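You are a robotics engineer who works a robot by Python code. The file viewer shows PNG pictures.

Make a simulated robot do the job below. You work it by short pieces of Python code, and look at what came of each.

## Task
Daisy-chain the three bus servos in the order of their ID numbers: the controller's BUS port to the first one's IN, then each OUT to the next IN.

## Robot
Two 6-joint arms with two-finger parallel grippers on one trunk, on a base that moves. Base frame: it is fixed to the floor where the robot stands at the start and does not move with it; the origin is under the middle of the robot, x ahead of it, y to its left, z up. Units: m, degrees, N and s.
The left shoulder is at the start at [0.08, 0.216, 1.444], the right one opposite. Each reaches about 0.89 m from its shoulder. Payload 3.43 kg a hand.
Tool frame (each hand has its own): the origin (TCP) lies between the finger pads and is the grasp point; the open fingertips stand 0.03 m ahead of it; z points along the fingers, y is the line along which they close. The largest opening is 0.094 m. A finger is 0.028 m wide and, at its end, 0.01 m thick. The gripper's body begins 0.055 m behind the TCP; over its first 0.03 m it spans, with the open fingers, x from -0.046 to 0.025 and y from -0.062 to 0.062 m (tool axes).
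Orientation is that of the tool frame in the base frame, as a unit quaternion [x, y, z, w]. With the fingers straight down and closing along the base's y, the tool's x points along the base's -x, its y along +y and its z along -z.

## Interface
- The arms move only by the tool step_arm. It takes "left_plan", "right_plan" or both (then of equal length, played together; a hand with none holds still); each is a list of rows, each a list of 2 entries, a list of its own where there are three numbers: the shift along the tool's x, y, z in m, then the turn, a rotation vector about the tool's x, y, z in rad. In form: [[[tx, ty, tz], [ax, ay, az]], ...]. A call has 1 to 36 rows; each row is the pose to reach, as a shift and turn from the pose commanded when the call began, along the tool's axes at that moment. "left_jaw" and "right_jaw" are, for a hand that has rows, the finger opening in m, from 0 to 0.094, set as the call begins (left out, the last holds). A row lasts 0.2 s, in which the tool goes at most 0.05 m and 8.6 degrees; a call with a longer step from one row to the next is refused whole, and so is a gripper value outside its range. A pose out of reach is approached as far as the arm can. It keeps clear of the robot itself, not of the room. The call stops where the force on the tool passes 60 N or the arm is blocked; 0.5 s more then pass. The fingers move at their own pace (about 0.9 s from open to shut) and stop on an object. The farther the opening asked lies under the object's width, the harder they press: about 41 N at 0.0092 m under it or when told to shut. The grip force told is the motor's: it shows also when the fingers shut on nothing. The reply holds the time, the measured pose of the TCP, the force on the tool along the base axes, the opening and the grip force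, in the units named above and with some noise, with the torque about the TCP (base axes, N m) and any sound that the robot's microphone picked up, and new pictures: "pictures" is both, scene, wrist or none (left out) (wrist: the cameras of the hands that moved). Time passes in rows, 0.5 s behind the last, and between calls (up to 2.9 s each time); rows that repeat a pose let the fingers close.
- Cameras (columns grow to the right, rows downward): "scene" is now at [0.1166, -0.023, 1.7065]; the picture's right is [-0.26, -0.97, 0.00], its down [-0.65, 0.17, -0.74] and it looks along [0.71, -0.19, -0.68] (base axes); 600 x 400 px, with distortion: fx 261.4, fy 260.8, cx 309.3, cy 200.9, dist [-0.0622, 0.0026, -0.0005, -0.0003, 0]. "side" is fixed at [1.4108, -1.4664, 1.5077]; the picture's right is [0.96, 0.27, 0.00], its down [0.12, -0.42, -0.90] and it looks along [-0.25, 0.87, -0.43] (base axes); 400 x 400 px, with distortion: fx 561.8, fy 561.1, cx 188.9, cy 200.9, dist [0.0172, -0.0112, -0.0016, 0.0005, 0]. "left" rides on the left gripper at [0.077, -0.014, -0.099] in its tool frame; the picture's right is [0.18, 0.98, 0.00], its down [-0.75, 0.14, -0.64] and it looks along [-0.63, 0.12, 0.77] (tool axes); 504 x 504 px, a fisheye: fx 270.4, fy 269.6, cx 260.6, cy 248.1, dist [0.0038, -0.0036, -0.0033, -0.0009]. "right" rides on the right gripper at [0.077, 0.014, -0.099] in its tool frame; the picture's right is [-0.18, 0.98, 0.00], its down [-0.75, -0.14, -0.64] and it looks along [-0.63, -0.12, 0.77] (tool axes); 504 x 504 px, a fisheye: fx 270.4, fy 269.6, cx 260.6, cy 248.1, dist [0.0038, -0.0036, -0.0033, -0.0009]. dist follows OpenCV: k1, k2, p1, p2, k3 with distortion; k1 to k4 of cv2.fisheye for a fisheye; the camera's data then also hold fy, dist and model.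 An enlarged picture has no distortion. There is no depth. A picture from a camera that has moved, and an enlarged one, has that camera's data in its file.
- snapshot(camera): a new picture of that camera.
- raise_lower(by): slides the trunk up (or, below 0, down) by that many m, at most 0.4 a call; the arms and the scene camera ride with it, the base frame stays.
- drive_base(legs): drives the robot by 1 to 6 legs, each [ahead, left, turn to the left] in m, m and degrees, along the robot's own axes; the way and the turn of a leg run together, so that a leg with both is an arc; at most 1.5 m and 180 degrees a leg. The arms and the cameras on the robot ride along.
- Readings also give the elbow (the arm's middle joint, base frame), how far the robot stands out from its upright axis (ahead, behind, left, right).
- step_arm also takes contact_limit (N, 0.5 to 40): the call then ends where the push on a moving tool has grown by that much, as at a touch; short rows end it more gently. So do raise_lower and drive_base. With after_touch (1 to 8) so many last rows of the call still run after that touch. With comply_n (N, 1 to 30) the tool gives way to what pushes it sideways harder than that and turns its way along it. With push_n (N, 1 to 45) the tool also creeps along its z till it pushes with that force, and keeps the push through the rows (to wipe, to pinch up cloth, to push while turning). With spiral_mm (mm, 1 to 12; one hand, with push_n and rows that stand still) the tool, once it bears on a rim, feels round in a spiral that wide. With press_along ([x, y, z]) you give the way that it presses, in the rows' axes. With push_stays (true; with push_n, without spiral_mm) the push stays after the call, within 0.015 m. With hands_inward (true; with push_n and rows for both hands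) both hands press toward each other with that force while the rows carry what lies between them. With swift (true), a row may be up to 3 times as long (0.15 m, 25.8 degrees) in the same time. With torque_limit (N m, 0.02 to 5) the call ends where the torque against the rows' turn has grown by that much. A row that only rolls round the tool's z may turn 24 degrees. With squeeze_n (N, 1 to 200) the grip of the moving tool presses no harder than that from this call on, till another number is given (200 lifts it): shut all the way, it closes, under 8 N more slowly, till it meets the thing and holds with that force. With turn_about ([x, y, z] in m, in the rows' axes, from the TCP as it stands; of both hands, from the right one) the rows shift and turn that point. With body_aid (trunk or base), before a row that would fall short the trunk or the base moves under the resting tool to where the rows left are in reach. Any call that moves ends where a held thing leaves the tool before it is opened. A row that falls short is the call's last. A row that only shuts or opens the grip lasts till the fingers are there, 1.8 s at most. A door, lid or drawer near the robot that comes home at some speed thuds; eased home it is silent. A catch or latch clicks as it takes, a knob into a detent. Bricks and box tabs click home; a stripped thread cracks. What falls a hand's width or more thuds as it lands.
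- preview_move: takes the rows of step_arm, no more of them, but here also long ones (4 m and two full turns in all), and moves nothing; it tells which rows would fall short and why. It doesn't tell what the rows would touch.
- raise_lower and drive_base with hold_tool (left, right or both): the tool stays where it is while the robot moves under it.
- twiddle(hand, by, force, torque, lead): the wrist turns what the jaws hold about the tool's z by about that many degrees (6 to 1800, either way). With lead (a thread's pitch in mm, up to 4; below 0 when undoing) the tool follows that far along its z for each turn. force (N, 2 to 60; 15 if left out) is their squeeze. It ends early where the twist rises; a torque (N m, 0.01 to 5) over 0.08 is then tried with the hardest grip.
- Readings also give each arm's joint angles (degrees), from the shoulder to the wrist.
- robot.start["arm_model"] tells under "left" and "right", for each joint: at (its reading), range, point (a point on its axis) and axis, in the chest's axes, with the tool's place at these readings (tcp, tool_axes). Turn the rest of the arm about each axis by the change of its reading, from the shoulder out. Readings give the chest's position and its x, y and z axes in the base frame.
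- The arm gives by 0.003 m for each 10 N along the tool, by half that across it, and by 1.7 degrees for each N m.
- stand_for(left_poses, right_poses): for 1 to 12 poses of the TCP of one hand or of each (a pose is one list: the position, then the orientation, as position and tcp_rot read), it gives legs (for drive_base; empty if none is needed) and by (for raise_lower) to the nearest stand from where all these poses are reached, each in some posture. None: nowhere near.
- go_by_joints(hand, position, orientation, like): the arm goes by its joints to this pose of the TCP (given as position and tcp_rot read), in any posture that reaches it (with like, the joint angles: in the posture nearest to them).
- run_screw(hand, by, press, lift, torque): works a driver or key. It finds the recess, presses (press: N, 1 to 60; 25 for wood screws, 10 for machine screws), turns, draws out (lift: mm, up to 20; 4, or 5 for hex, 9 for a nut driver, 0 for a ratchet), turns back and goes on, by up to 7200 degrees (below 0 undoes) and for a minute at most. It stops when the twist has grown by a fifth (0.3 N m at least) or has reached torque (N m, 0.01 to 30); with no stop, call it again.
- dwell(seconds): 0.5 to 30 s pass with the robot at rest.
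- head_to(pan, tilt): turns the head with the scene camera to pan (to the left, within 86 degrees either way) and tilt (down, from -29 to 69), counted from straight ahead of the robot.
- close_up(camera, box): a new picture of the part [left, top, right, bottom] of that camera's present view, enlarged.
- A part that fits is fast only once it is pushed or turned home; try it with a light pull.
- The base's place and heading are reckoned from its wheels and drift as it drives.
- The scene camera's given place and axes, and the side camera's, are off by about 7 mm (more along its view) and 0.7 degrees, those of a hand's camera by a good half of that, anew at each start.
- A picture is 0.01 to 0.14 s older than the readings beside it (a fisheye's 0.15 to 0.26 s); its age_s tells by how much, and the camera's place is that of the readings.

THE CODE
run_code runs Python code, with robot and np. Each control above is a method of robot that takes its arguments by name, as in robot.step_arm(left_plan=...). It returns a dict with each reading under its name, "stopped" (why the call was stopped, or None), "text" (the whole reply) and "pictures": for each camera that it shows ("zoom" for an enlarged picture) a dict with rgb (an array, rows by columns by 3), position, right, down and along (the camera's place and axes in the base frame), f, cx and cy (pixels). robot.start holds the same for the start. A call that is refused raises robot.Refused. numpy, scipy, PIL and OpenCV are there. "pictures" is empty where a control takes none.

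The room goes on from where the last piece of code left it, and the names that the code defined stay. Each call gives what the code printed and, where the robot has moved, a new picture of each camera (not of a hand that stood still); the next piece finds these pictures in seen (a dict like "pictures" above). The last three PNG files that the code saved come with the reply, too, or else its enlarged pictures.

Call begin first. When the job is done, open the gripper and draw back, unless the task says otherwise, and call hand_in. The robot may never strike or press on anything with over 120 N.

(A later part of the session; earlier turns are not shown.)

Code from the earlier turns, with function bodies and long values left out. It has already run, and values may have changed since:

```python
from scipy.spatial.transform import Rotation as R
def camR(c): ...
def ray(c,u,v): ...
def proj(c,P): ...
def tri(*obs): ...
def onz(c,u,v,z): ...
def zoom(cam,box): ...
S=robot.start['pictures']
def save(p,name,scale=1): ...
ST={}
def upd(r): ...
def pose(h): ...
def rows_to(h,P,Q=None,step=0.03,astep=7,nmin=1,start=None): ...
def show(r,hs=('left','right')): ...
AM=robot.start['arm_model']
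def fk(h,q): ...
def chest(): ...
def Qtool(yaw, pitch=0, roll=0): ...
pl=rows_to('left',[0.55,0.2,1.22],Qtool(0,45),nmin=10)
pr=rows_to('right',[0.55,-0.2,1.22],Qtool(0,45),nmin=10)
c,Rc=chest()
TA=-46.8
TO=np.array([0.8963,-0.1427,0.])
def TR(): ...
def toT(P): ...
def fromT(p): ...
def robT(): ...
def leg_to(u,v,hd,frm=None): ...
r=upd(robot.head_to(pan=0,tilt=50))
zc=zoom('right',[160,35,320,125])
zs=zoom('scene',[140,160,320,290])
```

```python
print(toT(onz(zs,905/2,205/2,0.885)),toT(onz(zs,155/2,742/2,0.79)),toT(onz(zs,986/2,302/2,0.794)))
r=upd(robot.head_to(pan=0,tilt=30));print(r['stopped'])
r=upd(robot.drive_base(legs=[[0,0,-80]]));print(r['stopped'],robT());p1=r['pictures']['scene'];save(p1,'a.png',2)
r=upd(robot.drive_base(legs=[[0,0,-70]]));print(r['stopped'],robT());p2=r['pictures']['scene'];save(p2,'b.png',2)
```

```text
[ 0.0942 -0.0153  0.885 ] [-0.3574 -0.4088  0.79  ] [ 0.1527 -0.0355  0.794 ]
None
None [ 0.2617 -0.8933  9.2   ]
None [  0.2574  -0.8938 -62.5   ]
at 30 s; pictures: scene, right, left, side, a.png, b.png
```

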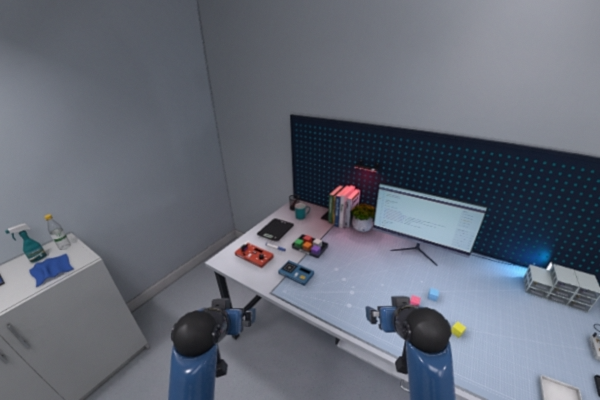

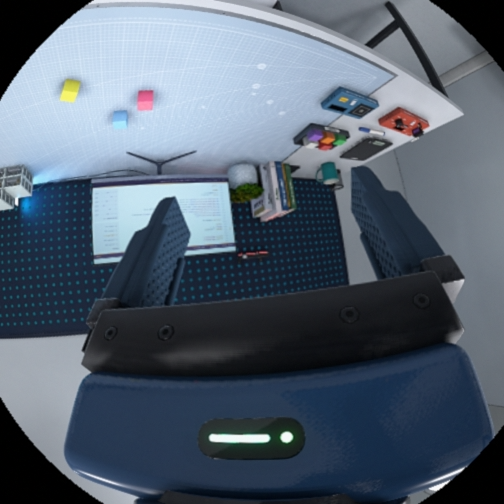

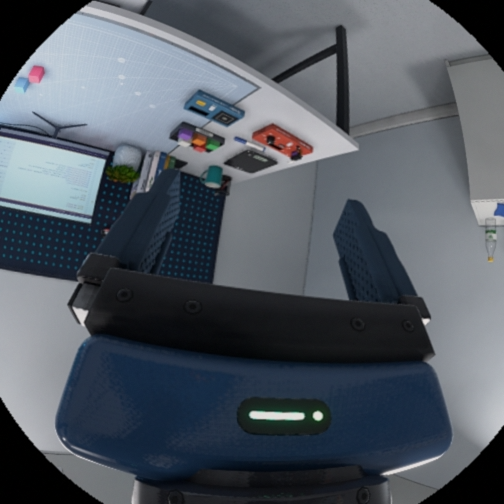

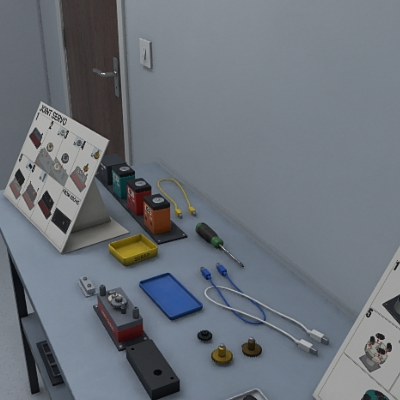

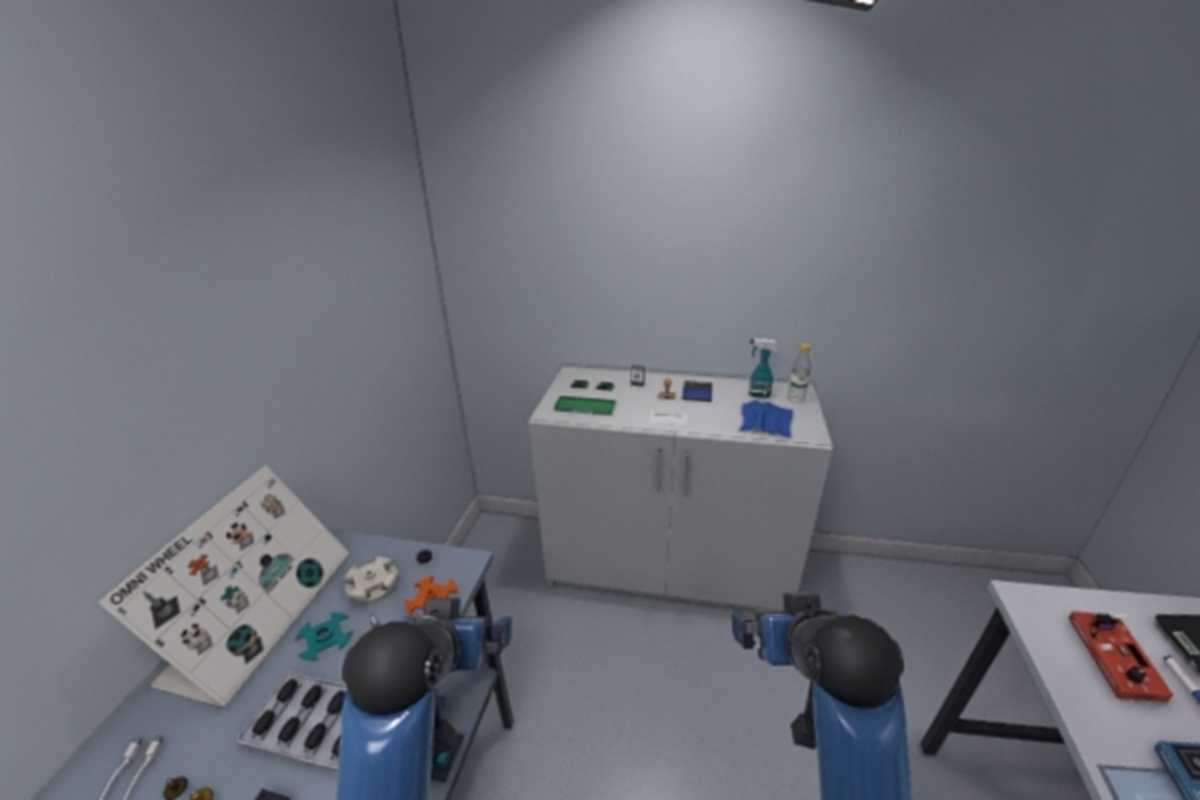

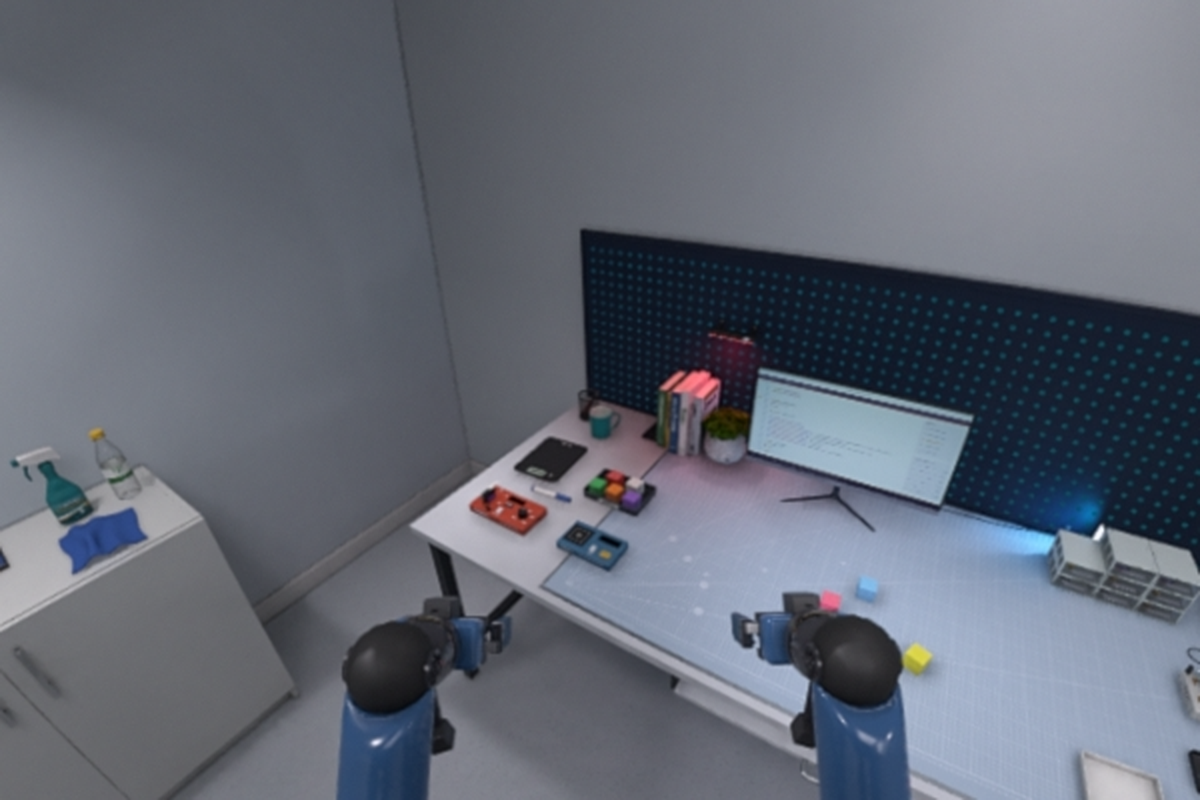

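```python
L=seen['left'];Rr=seen['right']
for n,o in dict(corner=[(p2,205.5,263),(L,358,148),(Rr,464,113)],pink=[(p2,415,300),(L,36,73),(Rr,146,99)],blue=[(p2,434,294),(L,22,84),(Rr,121,118)],yel=[(p2,459,329),(Rr,70,89)],dev=[(p2,296,271),(L,214,106),(Rr,350,101)],matc=[(p2,271,293),(L,257,88),(Rr,394,73)]).items():
    P,e=tri(*o);print(n,toT(P),e)
print(toT(onz(p2,470,399,0.76)))
```

```text
corner [ 1.3482 -1.7178  0.7448] [0.0076, 0.0033, 0.0043]
pink [ 0.2455 -1.9785  0.7456] [0.007, 0.0032, 0.0069]
blue [ 0.1651 -2.0716  0.7385] [0.0032, 0.0022, 0.0053]
yel [ 0.0297 -1.9438  0.7027] [0.003, 0.003]
dev [ 0.8543 -1.892   0.7443] [0.0055, 0.0044, 0.0028]
matc [ 0.8953 -1.7132  0.7442] [0.0044, 0.0076, 0.0047]
[-0.0018 -1.6131  0.76  ]
at 30 s; pictures: none, as the robot has not moved
```

```python
from scipy.optimize import least_squares
IDX=[0,1,3,4,5,6]
def ik(h,Pc,Rc,q0=None):
    rng=np.array(AM[h]['range'])[IDX]
    def f(x):
        q=np.zeros(7);q[IDX]=x;p,M,_=fk(h,q)
        return np.r_[p-Pc,0.2*R.from_matrix(M.T@Rc).as_rotvec()]
    best=None
    sg=1 if h=='left' else -1
    starts=[np.array(q0)[IDX]] if q0 is not None else [np.array([0,30,60,0,-80,a]) for a in(0,90,-90)]
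    for x0 in starts:
        s=least_squares(f,np.clip(x0,rng[:,0]+.1,rng[:,1]-.1),bounds=(rng[:,0],rng[:,1]),x_scale=50.,max_nfev=60)
        if best is None or s.cost<best.cost: best=s
        if s.cost<1e-9: break
    q=np.zeros(7);q[IDX]=best.x
    return q,float(np.sqrt(2*best.cost))
def ikT(h,stance,cz,PT,RT,q0=None):
    # stance (u,v,heading) in the table frame, chest height cz
    Rb=R.from_euler('z',stance[2],degrees=True)
    Pc=Rb.inv().apply(np.array(PT)-np.array([stance[0],stance[1],cz]))
    return ik(h,Pc,(Rb.inv()*RT).as_matrix(),q0)
A=toT([0.5524,-0.0309,1.0585]);B=toT([0.882,-0.2943,1.0589]);print(A,B)
STAND0=(A.copy(),B.copy())
def stand_grasp(A,B,sgn,depth=0.015,lean=30):
    e=(B-A);e[2]=0;e/=np.linalg.norm(e);f=np.cross([0,0,1],e);l=np.radians(lean)
    d=-f*np.sin(l)-np.array([0,0,1])*np.cos(l)
    x=sgn*e;y=np.cross(d,x)
    return (A+B)/2+d*depth,R.from_matrix(np.array([x,y,d]).T)
for h,sgn,sts in[('left',1,[(0.35,-0.72,110),(0.4,-0.7,90),(0.45,-0.68,90),(0.5,-0.68,90),(0.3,-0.75,130),(0.4,-0.75,130)]),('right',-1,[(-0.55,-0.68,90),(-0.65,-0.65,90),(-0.6,-0.6,60),(-0.65,-0.5,45),(-0.7,-0.4,30)])]:
    P,Q=stand_grasp(A,B,sgn)
    for st in sts:
        print(h,st,[(q.round(0),round(e,3)) for q,e in(ikT(h,st,1.503,P+[0,0,dz],Q) for dz in(0,0.1))])
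r=upd(robot.drive_base(legs=[[0,0,150]]));print(r['stopped'],robT())
r=upd(robot.head_to(pan=0,tilt=48));print(r['stopped'])
```

```text
[-0.3169 -0.1742  1.0585] [ 0.1007 -0.1142  1.0589]
left (0.35, -0.72, 110) [(array([ -0.,  63.,   0.,  12.,  -6., -93.,  78.]), 0.056), (array([  -0.,   70.,    0.,   12.,   -6., -105.,   78.]), 0.035)]
left (0.4, -0.7, 90) [(array([ 28.,  61.,   0.,  12., -10., -99.,  70.]), 0.015), (array([  28.,   64.,    0.,   21.,  -11., -115.,   68.]), 0.007)]
left (0.45, -0.68, 90) [(array([ 33.,  61.,   0.,  12., -12., -97.,  66.]), 0.02), (array([  33.,   63.,    0.,   25.,  -13., -115.,   63.]), 0.0)]
left (0.5, -0.68, 90) [(array([ 36.,  62.,   0.,  12., -14., -93.,  62.]), 0.038), (array([  36.,   70.,    0.,   12.,  -14., -105.,   60.]), 0.016)]
left (0.3, -0.75, 130) [(array([-25.,  65.,   0.,  12.,  -3., -83.,  83.]), 0.117), (array([-25.,  72.,   0.,  12.,  -3., -94.,  83.]), 0.098)]
left (0.4, -0.75, 130) [(array([-19.,  65.,   0.,  12.,  -7., -79.,  76.]), 0.138), (array([-19.,  73.,   0.,  12.,  -7., -90.,  76.]), 0.12)]
right (-0.55, -0.68, 90) [(array([  21.,   43.,    0.,   46.,  -16., -115.,   57.]), 0.002), (array([  21.,   66.,    0.,   13.,  -15., -115.,   60.]), 0.048)]
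right (-0.65, -0.65, 90) [(array([  31.,   48.,    0.,   37.,  -19., -108.,   49.]), 0.0), (array([  31.,   60.,    0.,   27.,  -20., -115.,   47.]), 0.033)]
right (-0.6, -0.6, 60) [(array([ -7.,  61.,   0.,  12., -15., -97.,  60.]), 0.01), (array([  -7.,   62.,    0.,   26.,  -17., -115.,   55.]), 0.01)]
right (-0.65, -0.5, 45) [(array([-15.,  60.,   0.,  12., -18., -96.,  53.]), 0.005), (array([ -15.,   59.,    0.,   31.,  -20., -115.,   47.]), 0.013)]
right (-0.7, -0.4, 30) [(array([-21.,  60.,   0.,  12., -21., -92.,  45.]), 0.009), (array([ -21.,   56.,    0.,   40.,  -24., -115.,   36.]), 0.001)]
None [ 0.2599 -0.894  93.3   ]
None
at 38 s; pictures: scene, right, left, side
```

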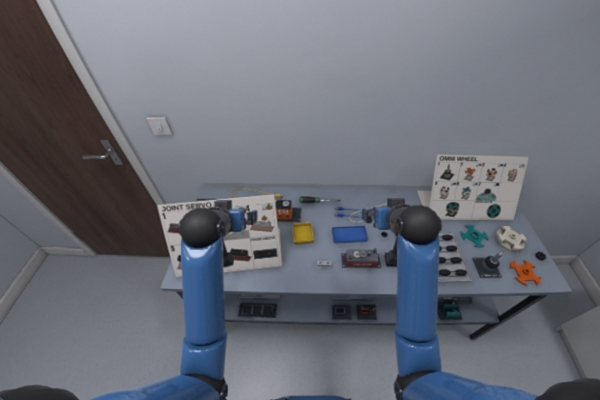

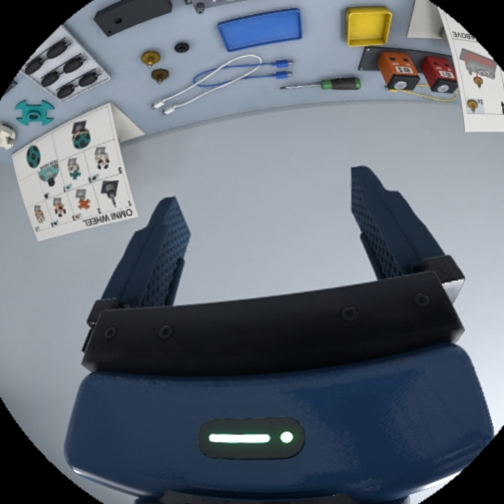

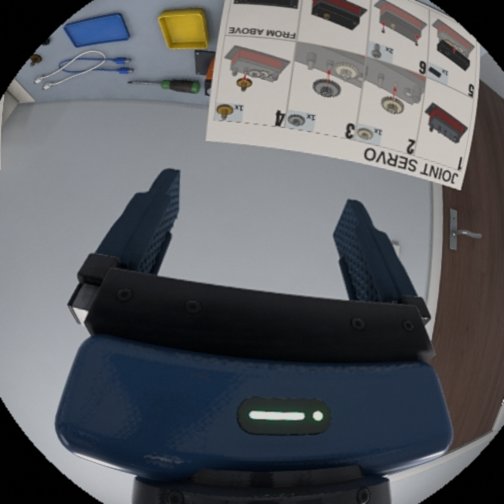

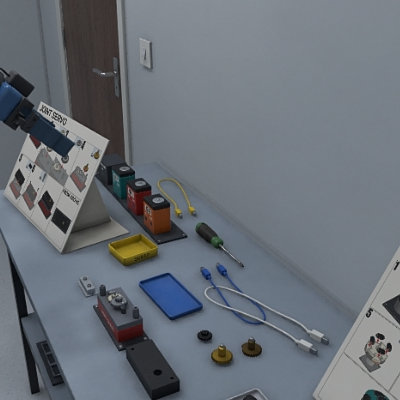

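```python
def stand_grasp(A,B,sgn,depth=0.008,lean=30,beta=25):
    e=(B-A);e[2]=0;e/=np.linalg.norm(e);f=np.cross([0,0,1],e);l=np.radians(lean)
    d=-f*np.sin(l)-np.array([0,0,1])*np.cos(l)
    b=np.radians(beta);z=d*np.cos(b)-sgn*e*np.sin(b);x=sgn*e*np.cos(b)+d*np.sin(b);y=np.cross(z,x)
    return (A+B)/2+d*depth,R.from_matrix(np.array([x,y,z]).T)
for beta in(25,32):
  P,Q=stand_grasp(A,B,1,beta=beta)
  for st in [(0.45,-0.68,90),(0.5,-0.68,90),(0.55,-0.68,90),(0.58,-0.66,90),(0.45,-0.68,100),(0.55,-0.68,80)]:
    print(beta,st,[(q.round(0),round(e,3)) for q,e in(ikT('left',st,1.503,P+dz,Q) for dz in([0,0,0],[0,0,0.08],-0.07*Q.as_matrix()[:,2]))])
zs=zoom('scene',[250,170,390,280]);save(zs,'a.png',2)
zr=zoom('scene',[400,140,590,310]);save(zr,'b.png',2)
```

```text
25 (0.45, -0.68, 90) [(array([ 26.,  56.,   0.,  19., -33., -95.,  69.]), 0.0), (array([  26.,   49.,    0.,   47.,  -36., -113.,   56.]), 0.0), (array([  22.,   60.,    0.,   20.,  -32., -102.,   68.]), 0.0)]
25 (0.5, -0.68, 90) [(array([ 30.,  60.,   0.,  12., -34., -88.,  67.]), 0.014), (array([  30.,   57.,    0.,   31.,  -35., -104.,   58.]), 0.0), (array([ 26.,  65.,   0.,  12., -33., -94.,  67.]), 0.013)]
25 (0.55, -0.68, 90) [(array([ 34.,  60.,   0.,  12., -35., -83.,  63.]), 0.031), (array([ 34.,  67.,   0.,  12., -35., -92.,  60.]), 0.011), (array([ 30.,  65.,   0.,  12., -34., -89.,  63.]), 0.028)]
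25 (0.58, -0.66, 90) [(array([ 37.,  60.,   0.,  12., -36., -81.,  61.]), 0.032), (array([ 37.,  67.,   0.,  12., -36., -90.,  57.]), 0.012), (array([ 33.,  65.,   0.,  12., -35., -88.,  61.]), 0.027)]
25 (0.45, -0.68, 100) [(array([ 14.,  60.,   0.,  12., -32., -90.,  72.]), 0.019), (array([  14.,   62.,    0.,   21.,  -33., -103.,   66.]), 0.0), (array([ 10.,  65.,   0.,  12., -31., -96.,  72.]), 0.02)]
25 (0.55, -0.68, 80) [(array([ 47.,  60.,   0.,  12., -36., -83.,  61.]), 0.018), (array([ 47.,  61.,   0.,  23., -36., -97.,  55.]), 0.0), (array([ 43.,  65.,   0.,  12., -35., -90.,  61.]), 0.014)]
32 (0.45, -0.68, 90) [(array([ 24.,  50.,   0.,  29., -39., -97.,  67.]), 0.0), (array([  24.,   46.,    0.,   51.,  -42., -111.,   55.]), 0.0), (array([  20.,   53.,    0.,   32.,  -39., -104.,   66.]), 0.0)]
32 (0.5, -0.68, 90) [(array([ 28.,  59.,   0.,  12., -40., -86.,  69.]), 0.009), (array([  28.,   52.,    0.,   39.,  -41., -104.,   55.]), 0.0), (array([ 24.,  63.,   0.,  12., -39., -93.,  69.]), 0.005)]
32 (0.55, -0.68, 90) [(array([ 32.,  59.,   0.,  12., -41., -81.,  65.]), 0.025), (array([ 32.,  65.,   0.,  12., -41., -90.,  61.]), 0.004), (array([ 28.,  64.,   0.,  12., -40., -88.,  66.]), 0.02)]
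32 (0.58, -0.66, 90) [(array([ 35.,  59.,   0.,  12., -42., -79.,  63.]), 0.025), (array([ 35.,  65.,   0.,  12., -42., -88.,  59.]), 0.004), (array([ 31.,  63.,   0.,  12., -41., -86.,  63.]), 0.018)]
32 (0.45, -0.68, 100) [(array([ 12.,  59.,   0.,  12., -38., -89.,  73.]), 0.015), (array([  12.,   56.,    0.,   31.,  -39., -105.,   63.]), 0.0), (array([  8.,  63.,   0.,  12., -37., -95.,  73.]), 0.015)]
32 (0.55, -0.68, 80) [(array([ 45.,  59.,   0.,  12., -42., -81.,  64.]), 0.012), (array([ 45.,  54.,   0.,  36., -42., -98.,  51.]), 0.0), (array([ 41.,  63.,   0.,  12., -41., -89.,  64.]), 0.005)]
at 38 s; pictures: a.png, b.png
```

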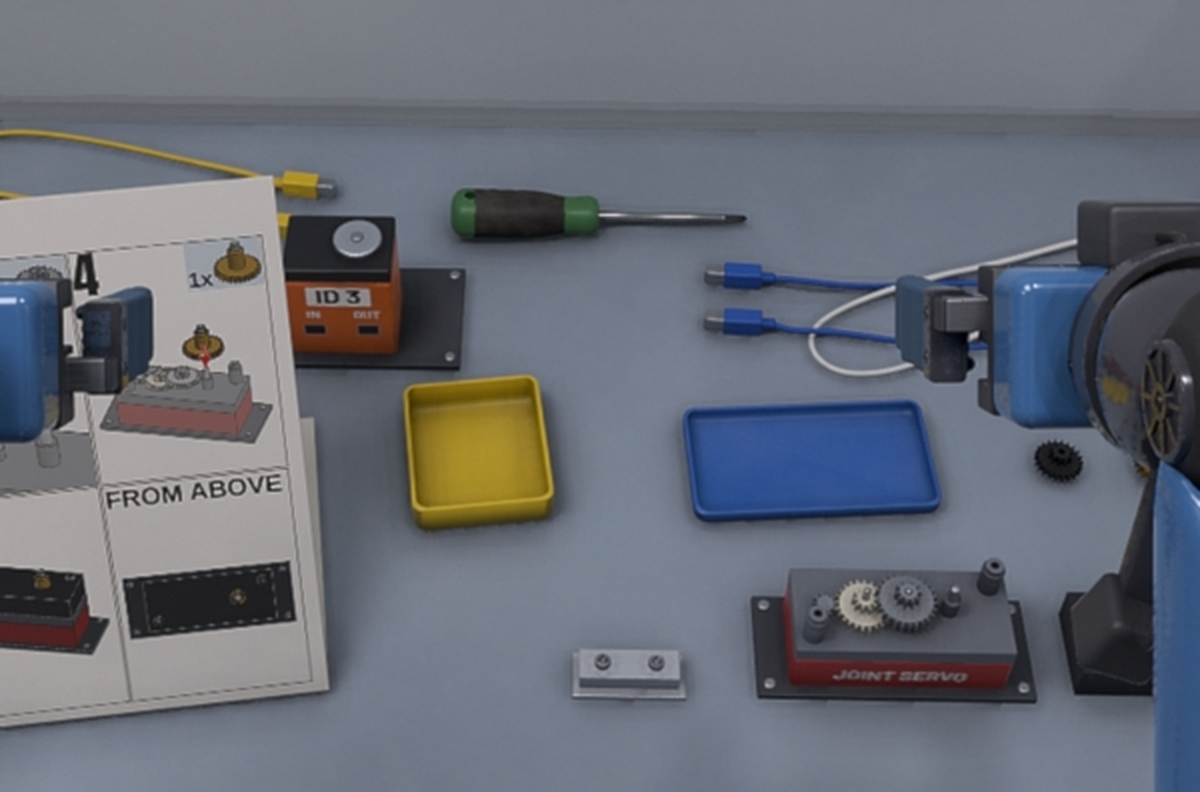

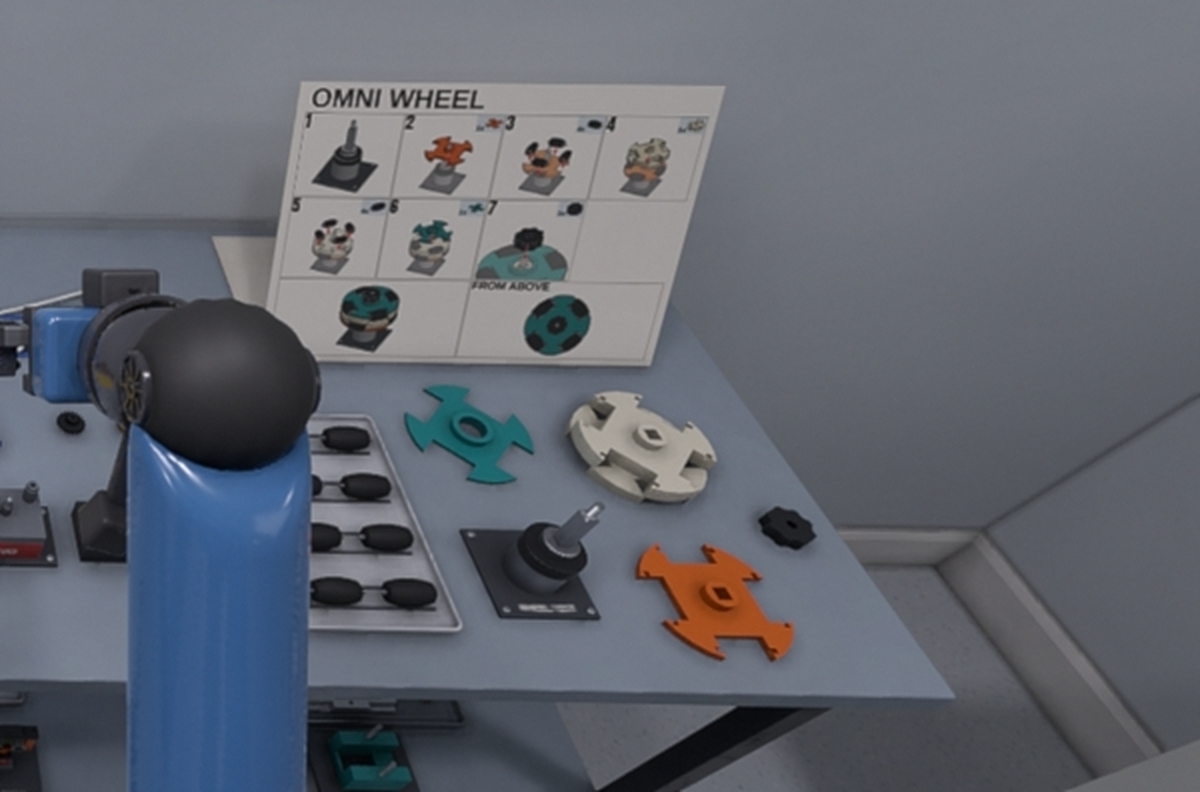

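```python
TA0,TO0=TA,TO.copy()
LM=dict(h2=toT([0.8137,-0.0564,0.8841]),h1=toT([0.8963,-0.1427,0.8843]),h3=toT([0.9776,-0.2309,0.8849]),tip=toT([1.226,-0.3486,0.7955]),gear=toT([1.2019,-0.6179,0.8003]),FR=np.array([1.27,-0.367,.79]),FL=np.array([-0.347,-0.376,.79]),sB=STAND0[1].copy())
def localize(obs,apply=True):
    global TA,TO
    W=np.array([onz(c,u,v,LM[n][2])[:2] for n,c,u,v in obs]);T=np.array([LM[n][:2] for n,*_ in obs])
    w=W-W.mean(0);t=T-T.mean(0)
    a=np.arctan2((t[:,0]*w[:,1]-t[:,1]*w[:,0]).sum(),(t*w).sum())
    M=np.array([[np.cos(a),-np.sin(a)],[np.sin(a),np.cos(a)]]);o=W.mean(0)-M@T.mean(0)
    print('TA',np.degrees(a),'TO',o,'res',(W-(T@M.T+o)).round(3).tolist())
    if apply: TA=float(np.degrees(a));TO=np.r_[o,0]
sc=seen['scene']
localize([('h3',zs,357/2,237/2),('tip',zs,746/2,218/2),('gear',zs,1058/2,457/2),('FR',zr,955/2,698/2),('FL',sc,161,289),('sB',zs,273/2,177/2)])
print(robT())
r=upd(robot.drive_base(legs=[leg_to(0.44,-0.72,90)]));print(r['stopped'],robT())
r=upd(robot.head_to(pan=10,tilt=58));print(r['stopped'])
```

```text
TA -44.479488076824424 TO [ 0.8712 -0.1439] res [[-0.003, 0.003], [-0.0, 0.002], [0.002, 0.002], [0.009, -0.015], [-0.003, 0.003], [-0.005, 0.006]]
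[ 0.2406 -0.8854 90.9795]
None [ 0.4384 -0.7144 90.2795]
None
at 42 s; pictures: scene, right, left, side
```

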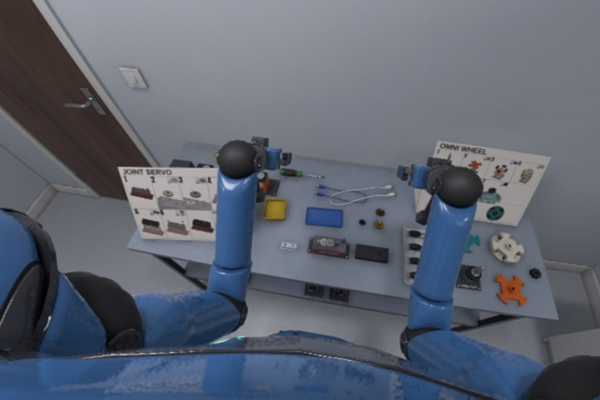

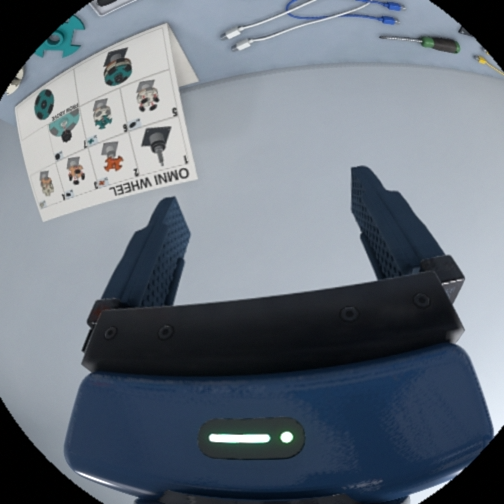

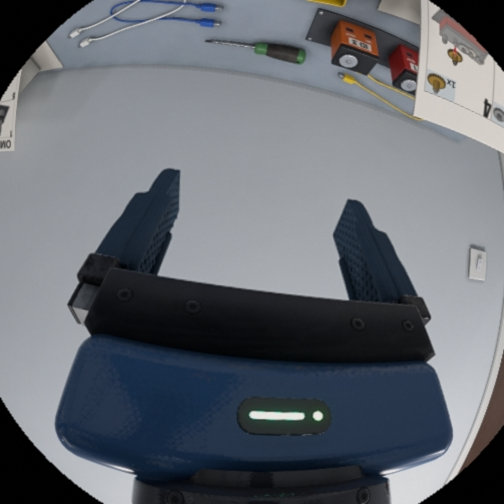

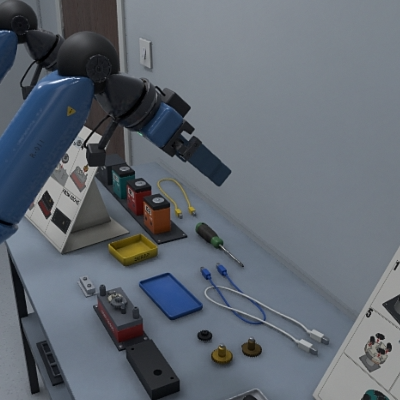

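```python
def poseT(h):
    p,q=pose(h);return toT(p),TR().inv()*q
def path_rows(h,wps,step=0.03,astep=7):
    # wps: list of (P,Q) in the base frame -> rows relative to the present pose
    p0,q0=pose(h);rows=[];p,q=p0,q0
    for P,Q in wps:
        P=np.array(P,float);a=(q.inv()*Q).as_rotvec()
        n=max(1,int(np.ceil(np.linalg.norm(P-p)/step)),int(np.ceil(np.degrees(np.linalg.norm(a))/astep)))
        for i in range(1,n+1):
            pi=p+(P-p)*i/n;qi=q*R.from_rotvec(a*i/n)
            rows.append([list(map(float,q0.inv().apply(pi-p0))),list(map(float,(q0.inv()*qi).as_rotvec()))])
        p,q=P,Q
    return rows
def goT(h,wps,jaw=None,step=0.03,astep=7,check=True,quiet=False,**kw):
    if not isinstance(wps,list): wps=[wps]
    W=[(fromT(P),TR()*Q) for P,Q in wps]
    rows=path_rows(h,W,step,astep)
    assert len(rows)<=36,len(rows)
    if check:
        t=robot.preview_move(**{h+'_plan':rows})['text']
        if 'every row is in reach' not in t: print('NOT RUN:',t);return None
    a={h+'_plan':rows}
    if jaw is not None: a[h+'_jaw']=jaw
    r=upd(robot.step_arm(**a,**kw))
    if not quiet or r['stopped']: rep(r,h)
    return r
def rep(r,h):
    if r.get('stopped'): print('STOPPED',r['stopped'])
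    p,q=poseT(h)
    snd=[l for l in r['text'].split('\n') if any(w in l.lower() for w in('sound','click','thud','heard'))]
    print(h,'T',p,'F',TR().inv().apply(r[h+'_ft_force']).round(1),'M',TR().inv().apply(r[h+'_ft_torque']).round(2),'open',r[h+'_opening'],r[h+'_gripper_force'],'J',r[h+'_joint angles'],snd)
r=upd(robot.drive_base(legs=[leg_to(0.43,-0.675,90)]));print(r['stopped'],robT())
P,Q=stand_grasp(A,B,1,beta=30);zt=Q.as_matrix()[:,2]
r=goT('left',[(P-0.085*zt+[0.08,-0.02,0.02],Q),(P-0.085*zt,Q)],jaw=0.07)
```

```text
None [ 0.4349 -0.6769 89.5795]
NOT RUN: left hand would fall short: row 10, 11, 12, 13, 14, 15, 16, 17, 18, 19 (row 10: joint 5 at its end (1 is at the shoulder); short by 0.006 m and 4.0 degrees; another posture of the arm reaches the last pose; with body_aid the robot looks for a place from which the rows are in reach)
at 43 s; pictures: scene, right, left, side
```

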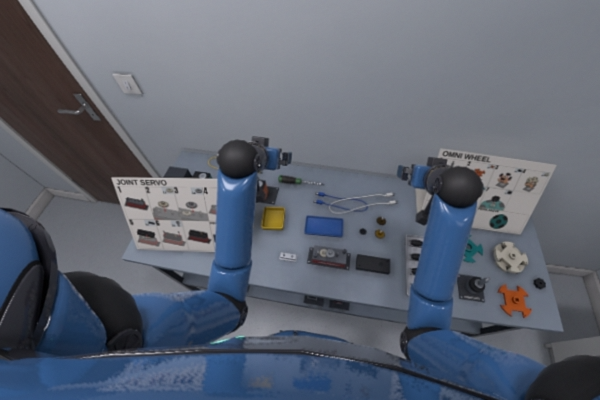

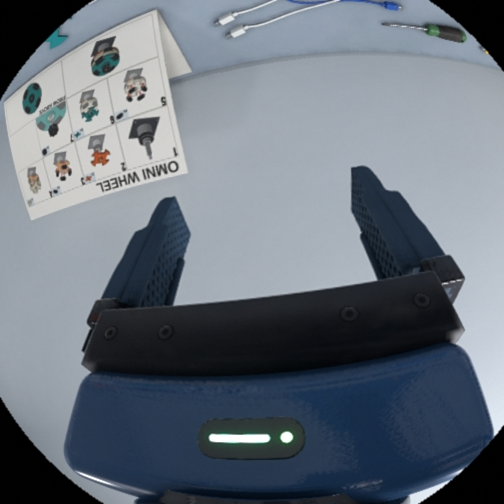

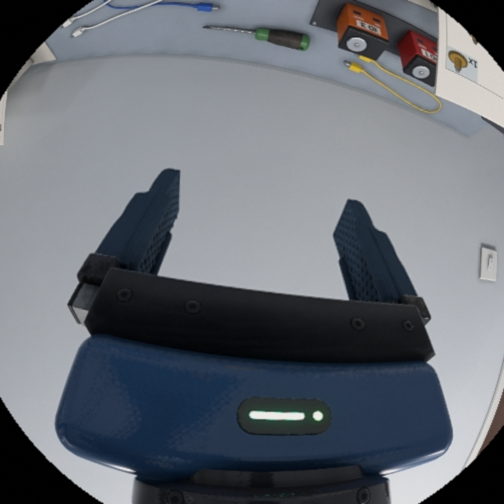

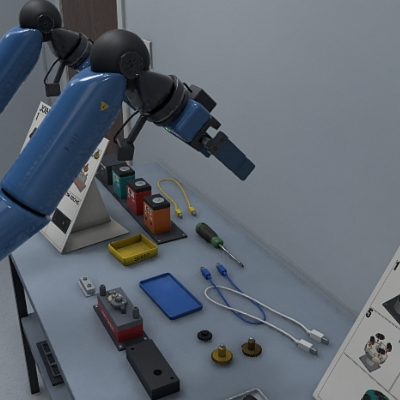

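```python
def fkW(h,q):
    c,Rc=chest();p,M,pts=fk(h,q);return c+Rc@p,R.from_matrix(Rc@M),c+pts@Rc.T
def ikW(h,PT,QT,q0=None):
    c,Rc=chest()
    return ik(h,Rc.T@(fromT(PT)-c),Rc.T@(TR()*QT).as_matrix(),ST[h+'_joint angles'] if q0 is None else q0)
def jpath(h,qs,step=0.04,astep=7.5):
    q=np.array(ST[h+'_joint angles'],float);out=[]
    for q1 in qs:
        q1=np.array(q1,float);n=1
        while True:
            ps=[fkW(h,q+(q1-q)*i/n) for i in range(n+1)]
            if all(np.linalg.norm(a[0]-b[0])<step and np.degrees((a[1].inv()*b[1]).magnitude())<astep for a,b in zip(ps,ps[1:])): break
            n+=1
        out+=ps[1:];q=q1
    return out
CAMT=dict(left=np.array([0.077,-0.014,-0.099]),right=np.array([0.077,0.014,-0.099]))
def goJ(h,targets,jaw=None,run=True,verbose=True,step=0.04,astep=7.5,**kw):
    if not isinstance(targets,list): targets=[targets]
    qs=[];q0=None
    for t in targets:
        if len(t)==7: q=np.array(t,float)
        else:
            q,e=ikW(h,t[0],t[1],q0)
            if e>0.002:
                c,Rc=chest();q,e=ik(h,Rc.T@(fromT(t[0])-c),Rc.T@(TR()*t[1]).as_matrix())
            if e>0.002: print('no ik',q,e);return None
        qs.append(q);q0=q
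    ps=jpath(h,qs,step,astep)
    if verbose:
        print('q',[q.round(0) for q in qs],len(ps))
        for p,Q_,pts in ps[::max(1,len(ps)//6)]+ps[-1:]:
            print(' tip',toT(p+Q_.apply([0,0,.03])).round(3),'cam',toT(p+Q_.apply(CAMT[h])).round(3),'wrist',toT(pts[5]).round(3),'elbow',toT(pts[3]).round(3))
    if not run: return
    r=None
    while ps:
        ch,ps=ps[:36],ps[36:]
        p0,q0=pose(h)
        rows=[[list(map(float,q0.inv().apply(p-p0))),list(map(float,(q0.inv()*Q_).as_rotvec()))] for p,Q_,_ in ch]
        t=robot.preview_move(**{h+'_plan':rows})['text']
        if 'every row is in reach' not in t: print('NOT RUN:',t);return None
        a={h+'_plan':rows}
        if jaw is not None: a[h+'_jaw']=jaw
        r=upd(robot.step_arm(**a,**kw));rep(r,h)
        if r['stopped']: break
    return r
goJ('left',(P-0.085*zt,Q),run=False)
```

```text
q [array([  19.,   51.,    0.,   41.,  -38., -110.,   64.])] 16
 tip [ 0.218 -0.086  1.18 ] cam [ 0.246 -0.227  1.227] wrist [ 0.231 -0.24   1.357] elbow [ 0.223 -0.486  1.154]
 tip [ 0.176 -0.063  1.146] cam [ 0.23  -0.188  1.211] wrist [ 0.214 -0.188  1.342] elbow [ 0.217 -0.455  1.165]
 tip [ 0.132 -0.05   1.118] cam [ 0.21  -0.152  1.197] wrist [ 0.191 -0.141  1.327] elbow [ 0.209 -0.424  1.179]
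 tip [ 0.088 -0.046  1.097] cam [ 0.186 -0.12   1.184] wrist [ 0.165 -0.101  1.313] elbow [ 0.197 -0.396  1.196]
 tip [ 0.045 -0.051  1.084] cam [ 0.158 -0.094  1.173] wrist [ 0.135 -0.066  1.3  ] elbow [ 0.184 -0.371  1.215]
 tip [ 0.004 -0.063  1.077] cam [ 0.127 -0.073  1.164] wrist [ 0.103 -0.039  1.289] elbow [ 0.168 -0.348  1.237]
 tip [-0.034 -0.082  1.078] cam [ 0.093 -0.059  1.157] wrist [ 0.069 -0.019  1.28 ] elbow [ 0.15  -0.328  1.261]
 tip [-0.068 -0.107  1.086] cam [ 0.057 -0.054  1.151] wrist [ 0.035 -0.007  1.272] elbow [ 0.131 -0.311  1.287]
 tip [-0.084 -0.121  1.093] cam [ 0.039 -0.054  1.149] wrist [ 0.018 -0.003  1.269] elbow [ 0.121 -0.304  1.301]
at 43 s; pictures: none, as the robot has not moved
```

```python
r=goJ('left',(P-0.085*zt,Q),jaw=0.06,verbose=False)
r=upd(robot.head_to(pan=30,tilt=50));print(r['stopped'])
save(zoom('side',[0,30,160,190]),'a.png',2)
```

```text
left T [-0.0692 -0.1088  1.1169] F [-0.1 -0.5  0.2] M [-0.   -0.01  0.03] open 0.0602 0.0 J [19.1, 50.5, 0.0, 41.0, -37.7, -110.5, 63.5] []
None
at 48 s; pictures: scene, left, side, a.png
```

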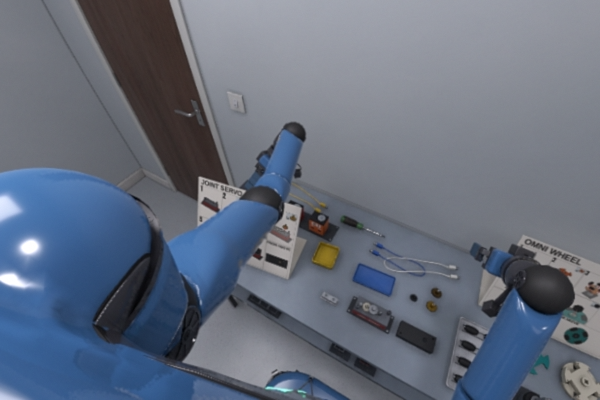

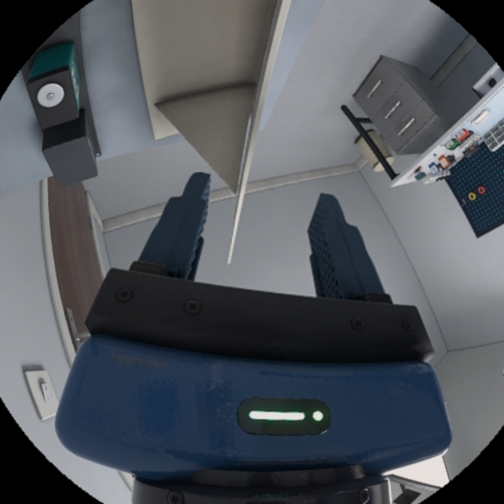

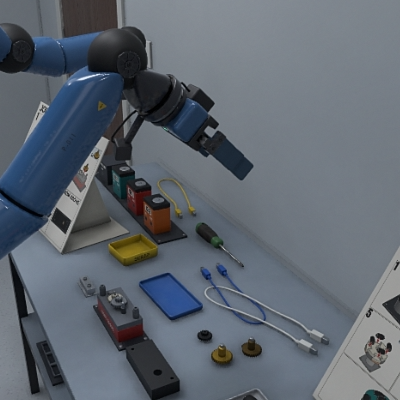

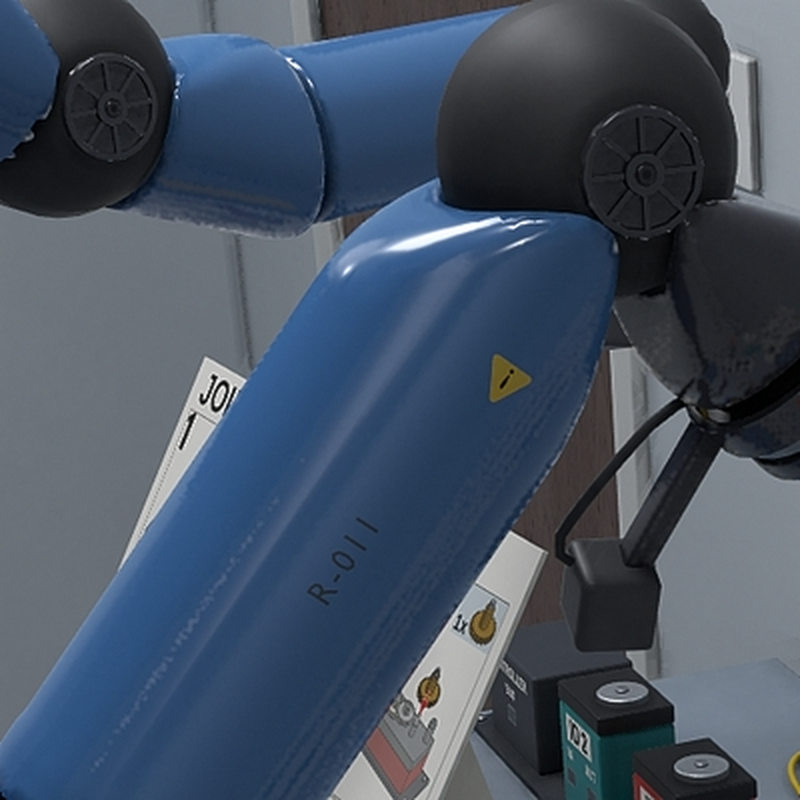

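```python
L=seen['left']
zl=zoom('left',[150,0,350,200]);save(zl,'a.png',2)
zl2=zoom('left',[170,150,300,280]);save(zl2,'b.png',2)
p,q=pose('left')
for u,v in[(229.5,263),(240,205),(255,130),(285,3)]:
    X=onz(L,u,v,1.058);print(toT(X),q.inv().apply(X-p))
print(toT(onz(L,50,95,.885)))
```

```text
[-0.3235 -0.1664  1.058 ] [-0.1946 -0.0099  0.1837]
[-0.1498 -0.1416  1.058 ] [-0.0428 -0.0107  0.0956]
[-0.0604 -0.1289  1.058 ] [ 0.0353 -0.011   0.0503]
[ 0.0152 -0.1184  1.058 ] [ 0.1014 -0.0111  0.0121]
[-0.1208  0.0103  0.885 ]
at 48 s; pictures: a.png, b.png
```

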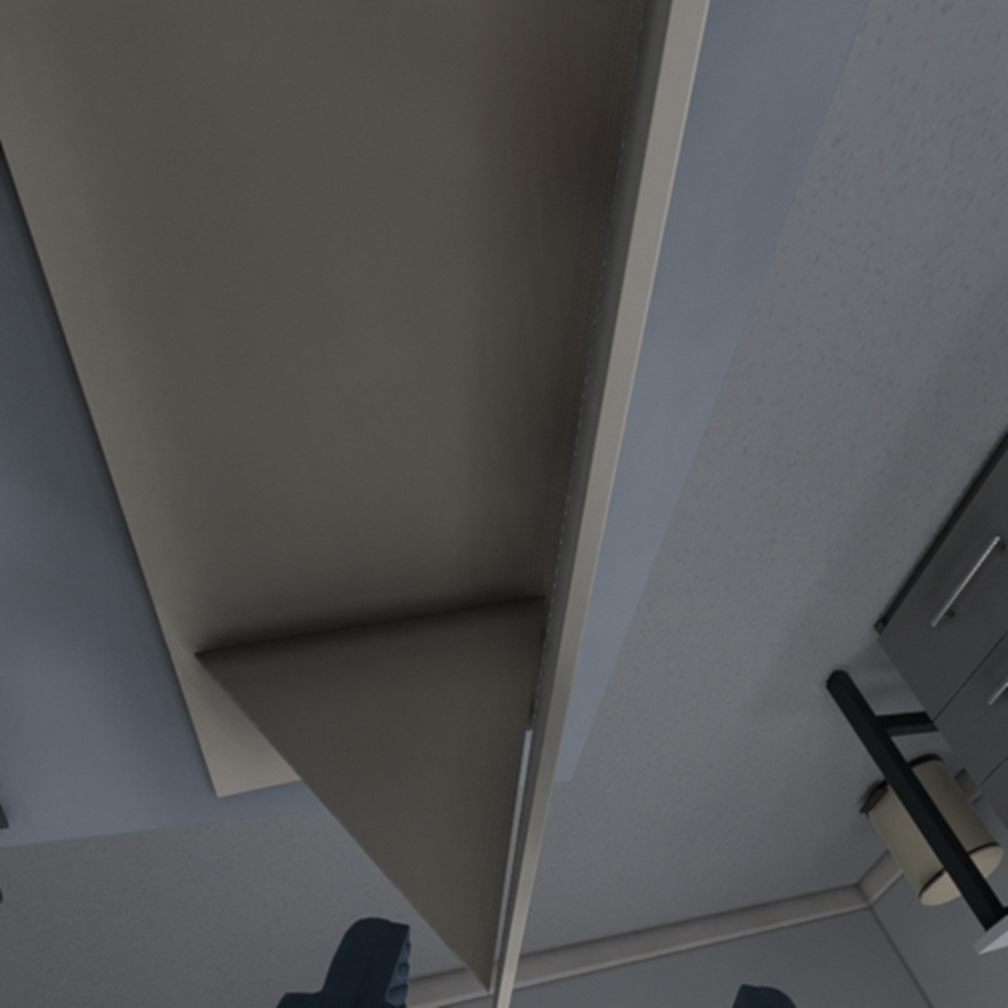

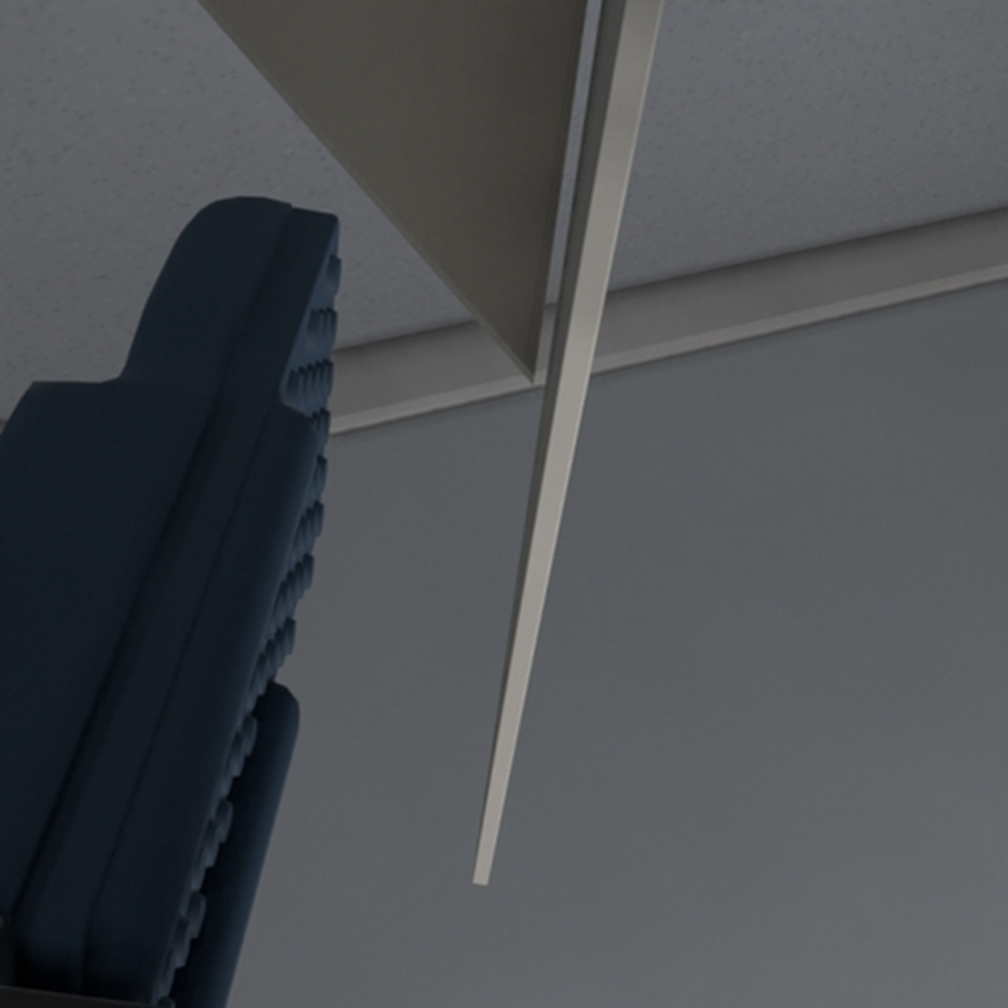

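```python
def rel(h,rows,jaw=None,quiet=False,**kw):
    rows=[[list(map(float,a)),[0.,0.,0.]] if np.ndim(a)==1 else [list(map(float,a[0])),list(map(float,a[1]))] for a in rows]
    a={h+'_plan':rows}
    if jaw is not None: a[h+'_jaw']=jaw
    r=upd(robot.step_arm(**a,**kw))
    if not quiet or r['stopped']: rep(r,h)
    return r
def lin(d,n,a=(0,0,0)): return [[np.array(d)*(i+1)/n,np.array(a)*(i+1)/n] for i in range(n)]
r=rel('left',lin([-0.012,-0.0105,0.025],4),jaw=0.035)
r=rel('left',lin([0,0,0.058],10),contact_limit=4)
print(r['text'])
```

```text
left T [-0.093  -0.1114  1.0971] F [-0.8  0.6  0.1] M [-0.   -0.01  0.01] open 0.0349 0.1 J [21.0, 53.5, 0.0, 31.5, -37.0, -104.1, 65.9] []
left T [-0.1179 -0.1391  1.056 ] F [0.5 0.1 0.1] M [ 0.01  0.02 -0.02] open 0.0349 0.0 J [24.3, 50.9, 0.0, 28.6, -37.3, -97.8, 66.7] []
t: 51.9
left_position: [0.6896, -0.1605, 1.056]
left_tcp_rot: [0.865, -0.355, -0.316, 0.158]
left_ft_force: [0.4, -0.3, 0.1]
left_ft_torque: [0.02, 0.01, -0.02]
left_opening: 0.0349
left_gripper_force: 0.0
left_joint angles: [24.3, 50.9, 0.0, 28.6, -37.3, -97.8, 66.7]
left_elbow: [0.7157, -0.4381, 1.3039]
right_position: [1.2391, -0.6809, 1.2218]
right_tcp_rot: [-0.356, 0.852, 0.148, 0.354]
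right_ft_force: [0.7, -0.5, 0.2]
right_ft_torque: [0.0, -0.02, 0.03]
right_opening: 0.0939
right_gripper_force: 0.1
right_joint angles: [-2.5, 8.5, 0.0, 130.6, -1.8, -94.0, 1.6]
right_elbow: [0.9798, -0.9572, 1.1487]
left joints allow a turn about the tool's z of: [240.0, -100.0]
trunk travel left (down, up): [-0.835, 0.005]
robot x, y, heading: [0.707, -0.932, 45.1]
stands out: [0.696, 0.399, 0.583, 0.35]
chest position: [0.708, -0.9295, 1.5023]
chest axes: [[0.7043, 0.7099, -0.0003], [-0.7099, 0.7043, -0.0001], [0.0001, 0.0003, 1.0]]
head pan, tilt: [30.0, 50.1]
stops so far: 1
at 52 s; pictures: scene, left, side
```

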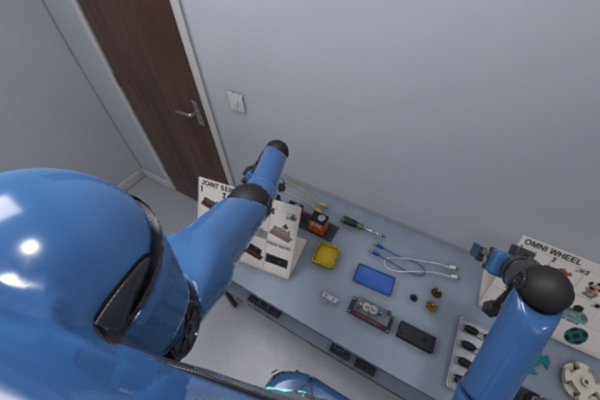

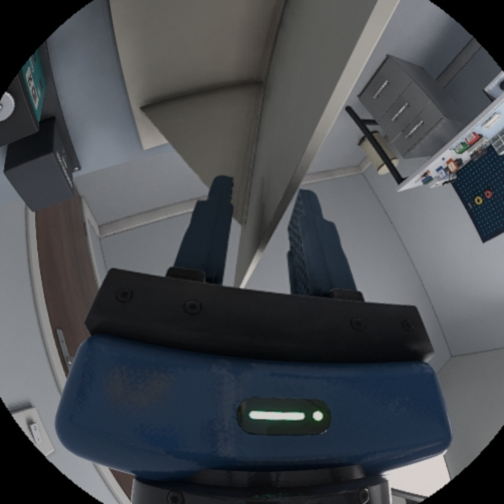

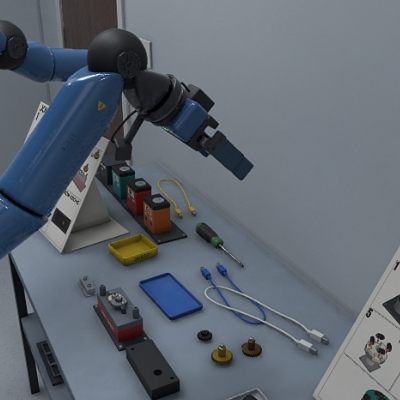

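```python
REF=dict(left=seen['left'],scene=seen['scene'],side=S['side'],poseT=poseT('left'),J=list(ST['left_joint angles']),rob=robT())
r=rel('left',[[0,0,0]]*3,jaw=0.014)
r=rel('left',[[0,0,0]]*6,jaw=0.0)
def relT(h,d,n=1,rot=None,hold=0,**kw):
    p,q=poseT(h);dl=q.inv().apply(d);a=np.zeros(3) if rot is None else q.inv().apply(np.radians(rot))
    rows=lin(dl,n,a);rows+=[rows[-1]]*hold
    return rel(h,rows,**kw)
r=relT('left',[0,0,0.012],6,hold=3,contact_limit=12)
```

```text
left T [-0.1181 -0.1387  1.0543] F [-0.2  0.2  0.4] M [ 0.02 -0.02  0.01] open 0.0139 0.1 J [24.2, 50.7, 0.0, 29.0, -37.3, -98.0, 66.6] []
left T [-0.1183 -0.1382  1.0546] F [0.6 1.1 1.1] M [ 0.03 -0.01  0.  ] open 0.0069 41.1 J [24.3, 50.7, 0.0, 29.0, -37.3, -98.0, 66.5] []
left T [-0.1177 -0.1392  1.0655] F [-0.2 -0.2 -2.7] M [0.13 0.08 0.  ] open 0.0069 41.7 J [24.4, 48.7, 0.0, 35.3, -37.7, -101.1, 64.0] []
at 58 s; pictures: scene, left, side
```

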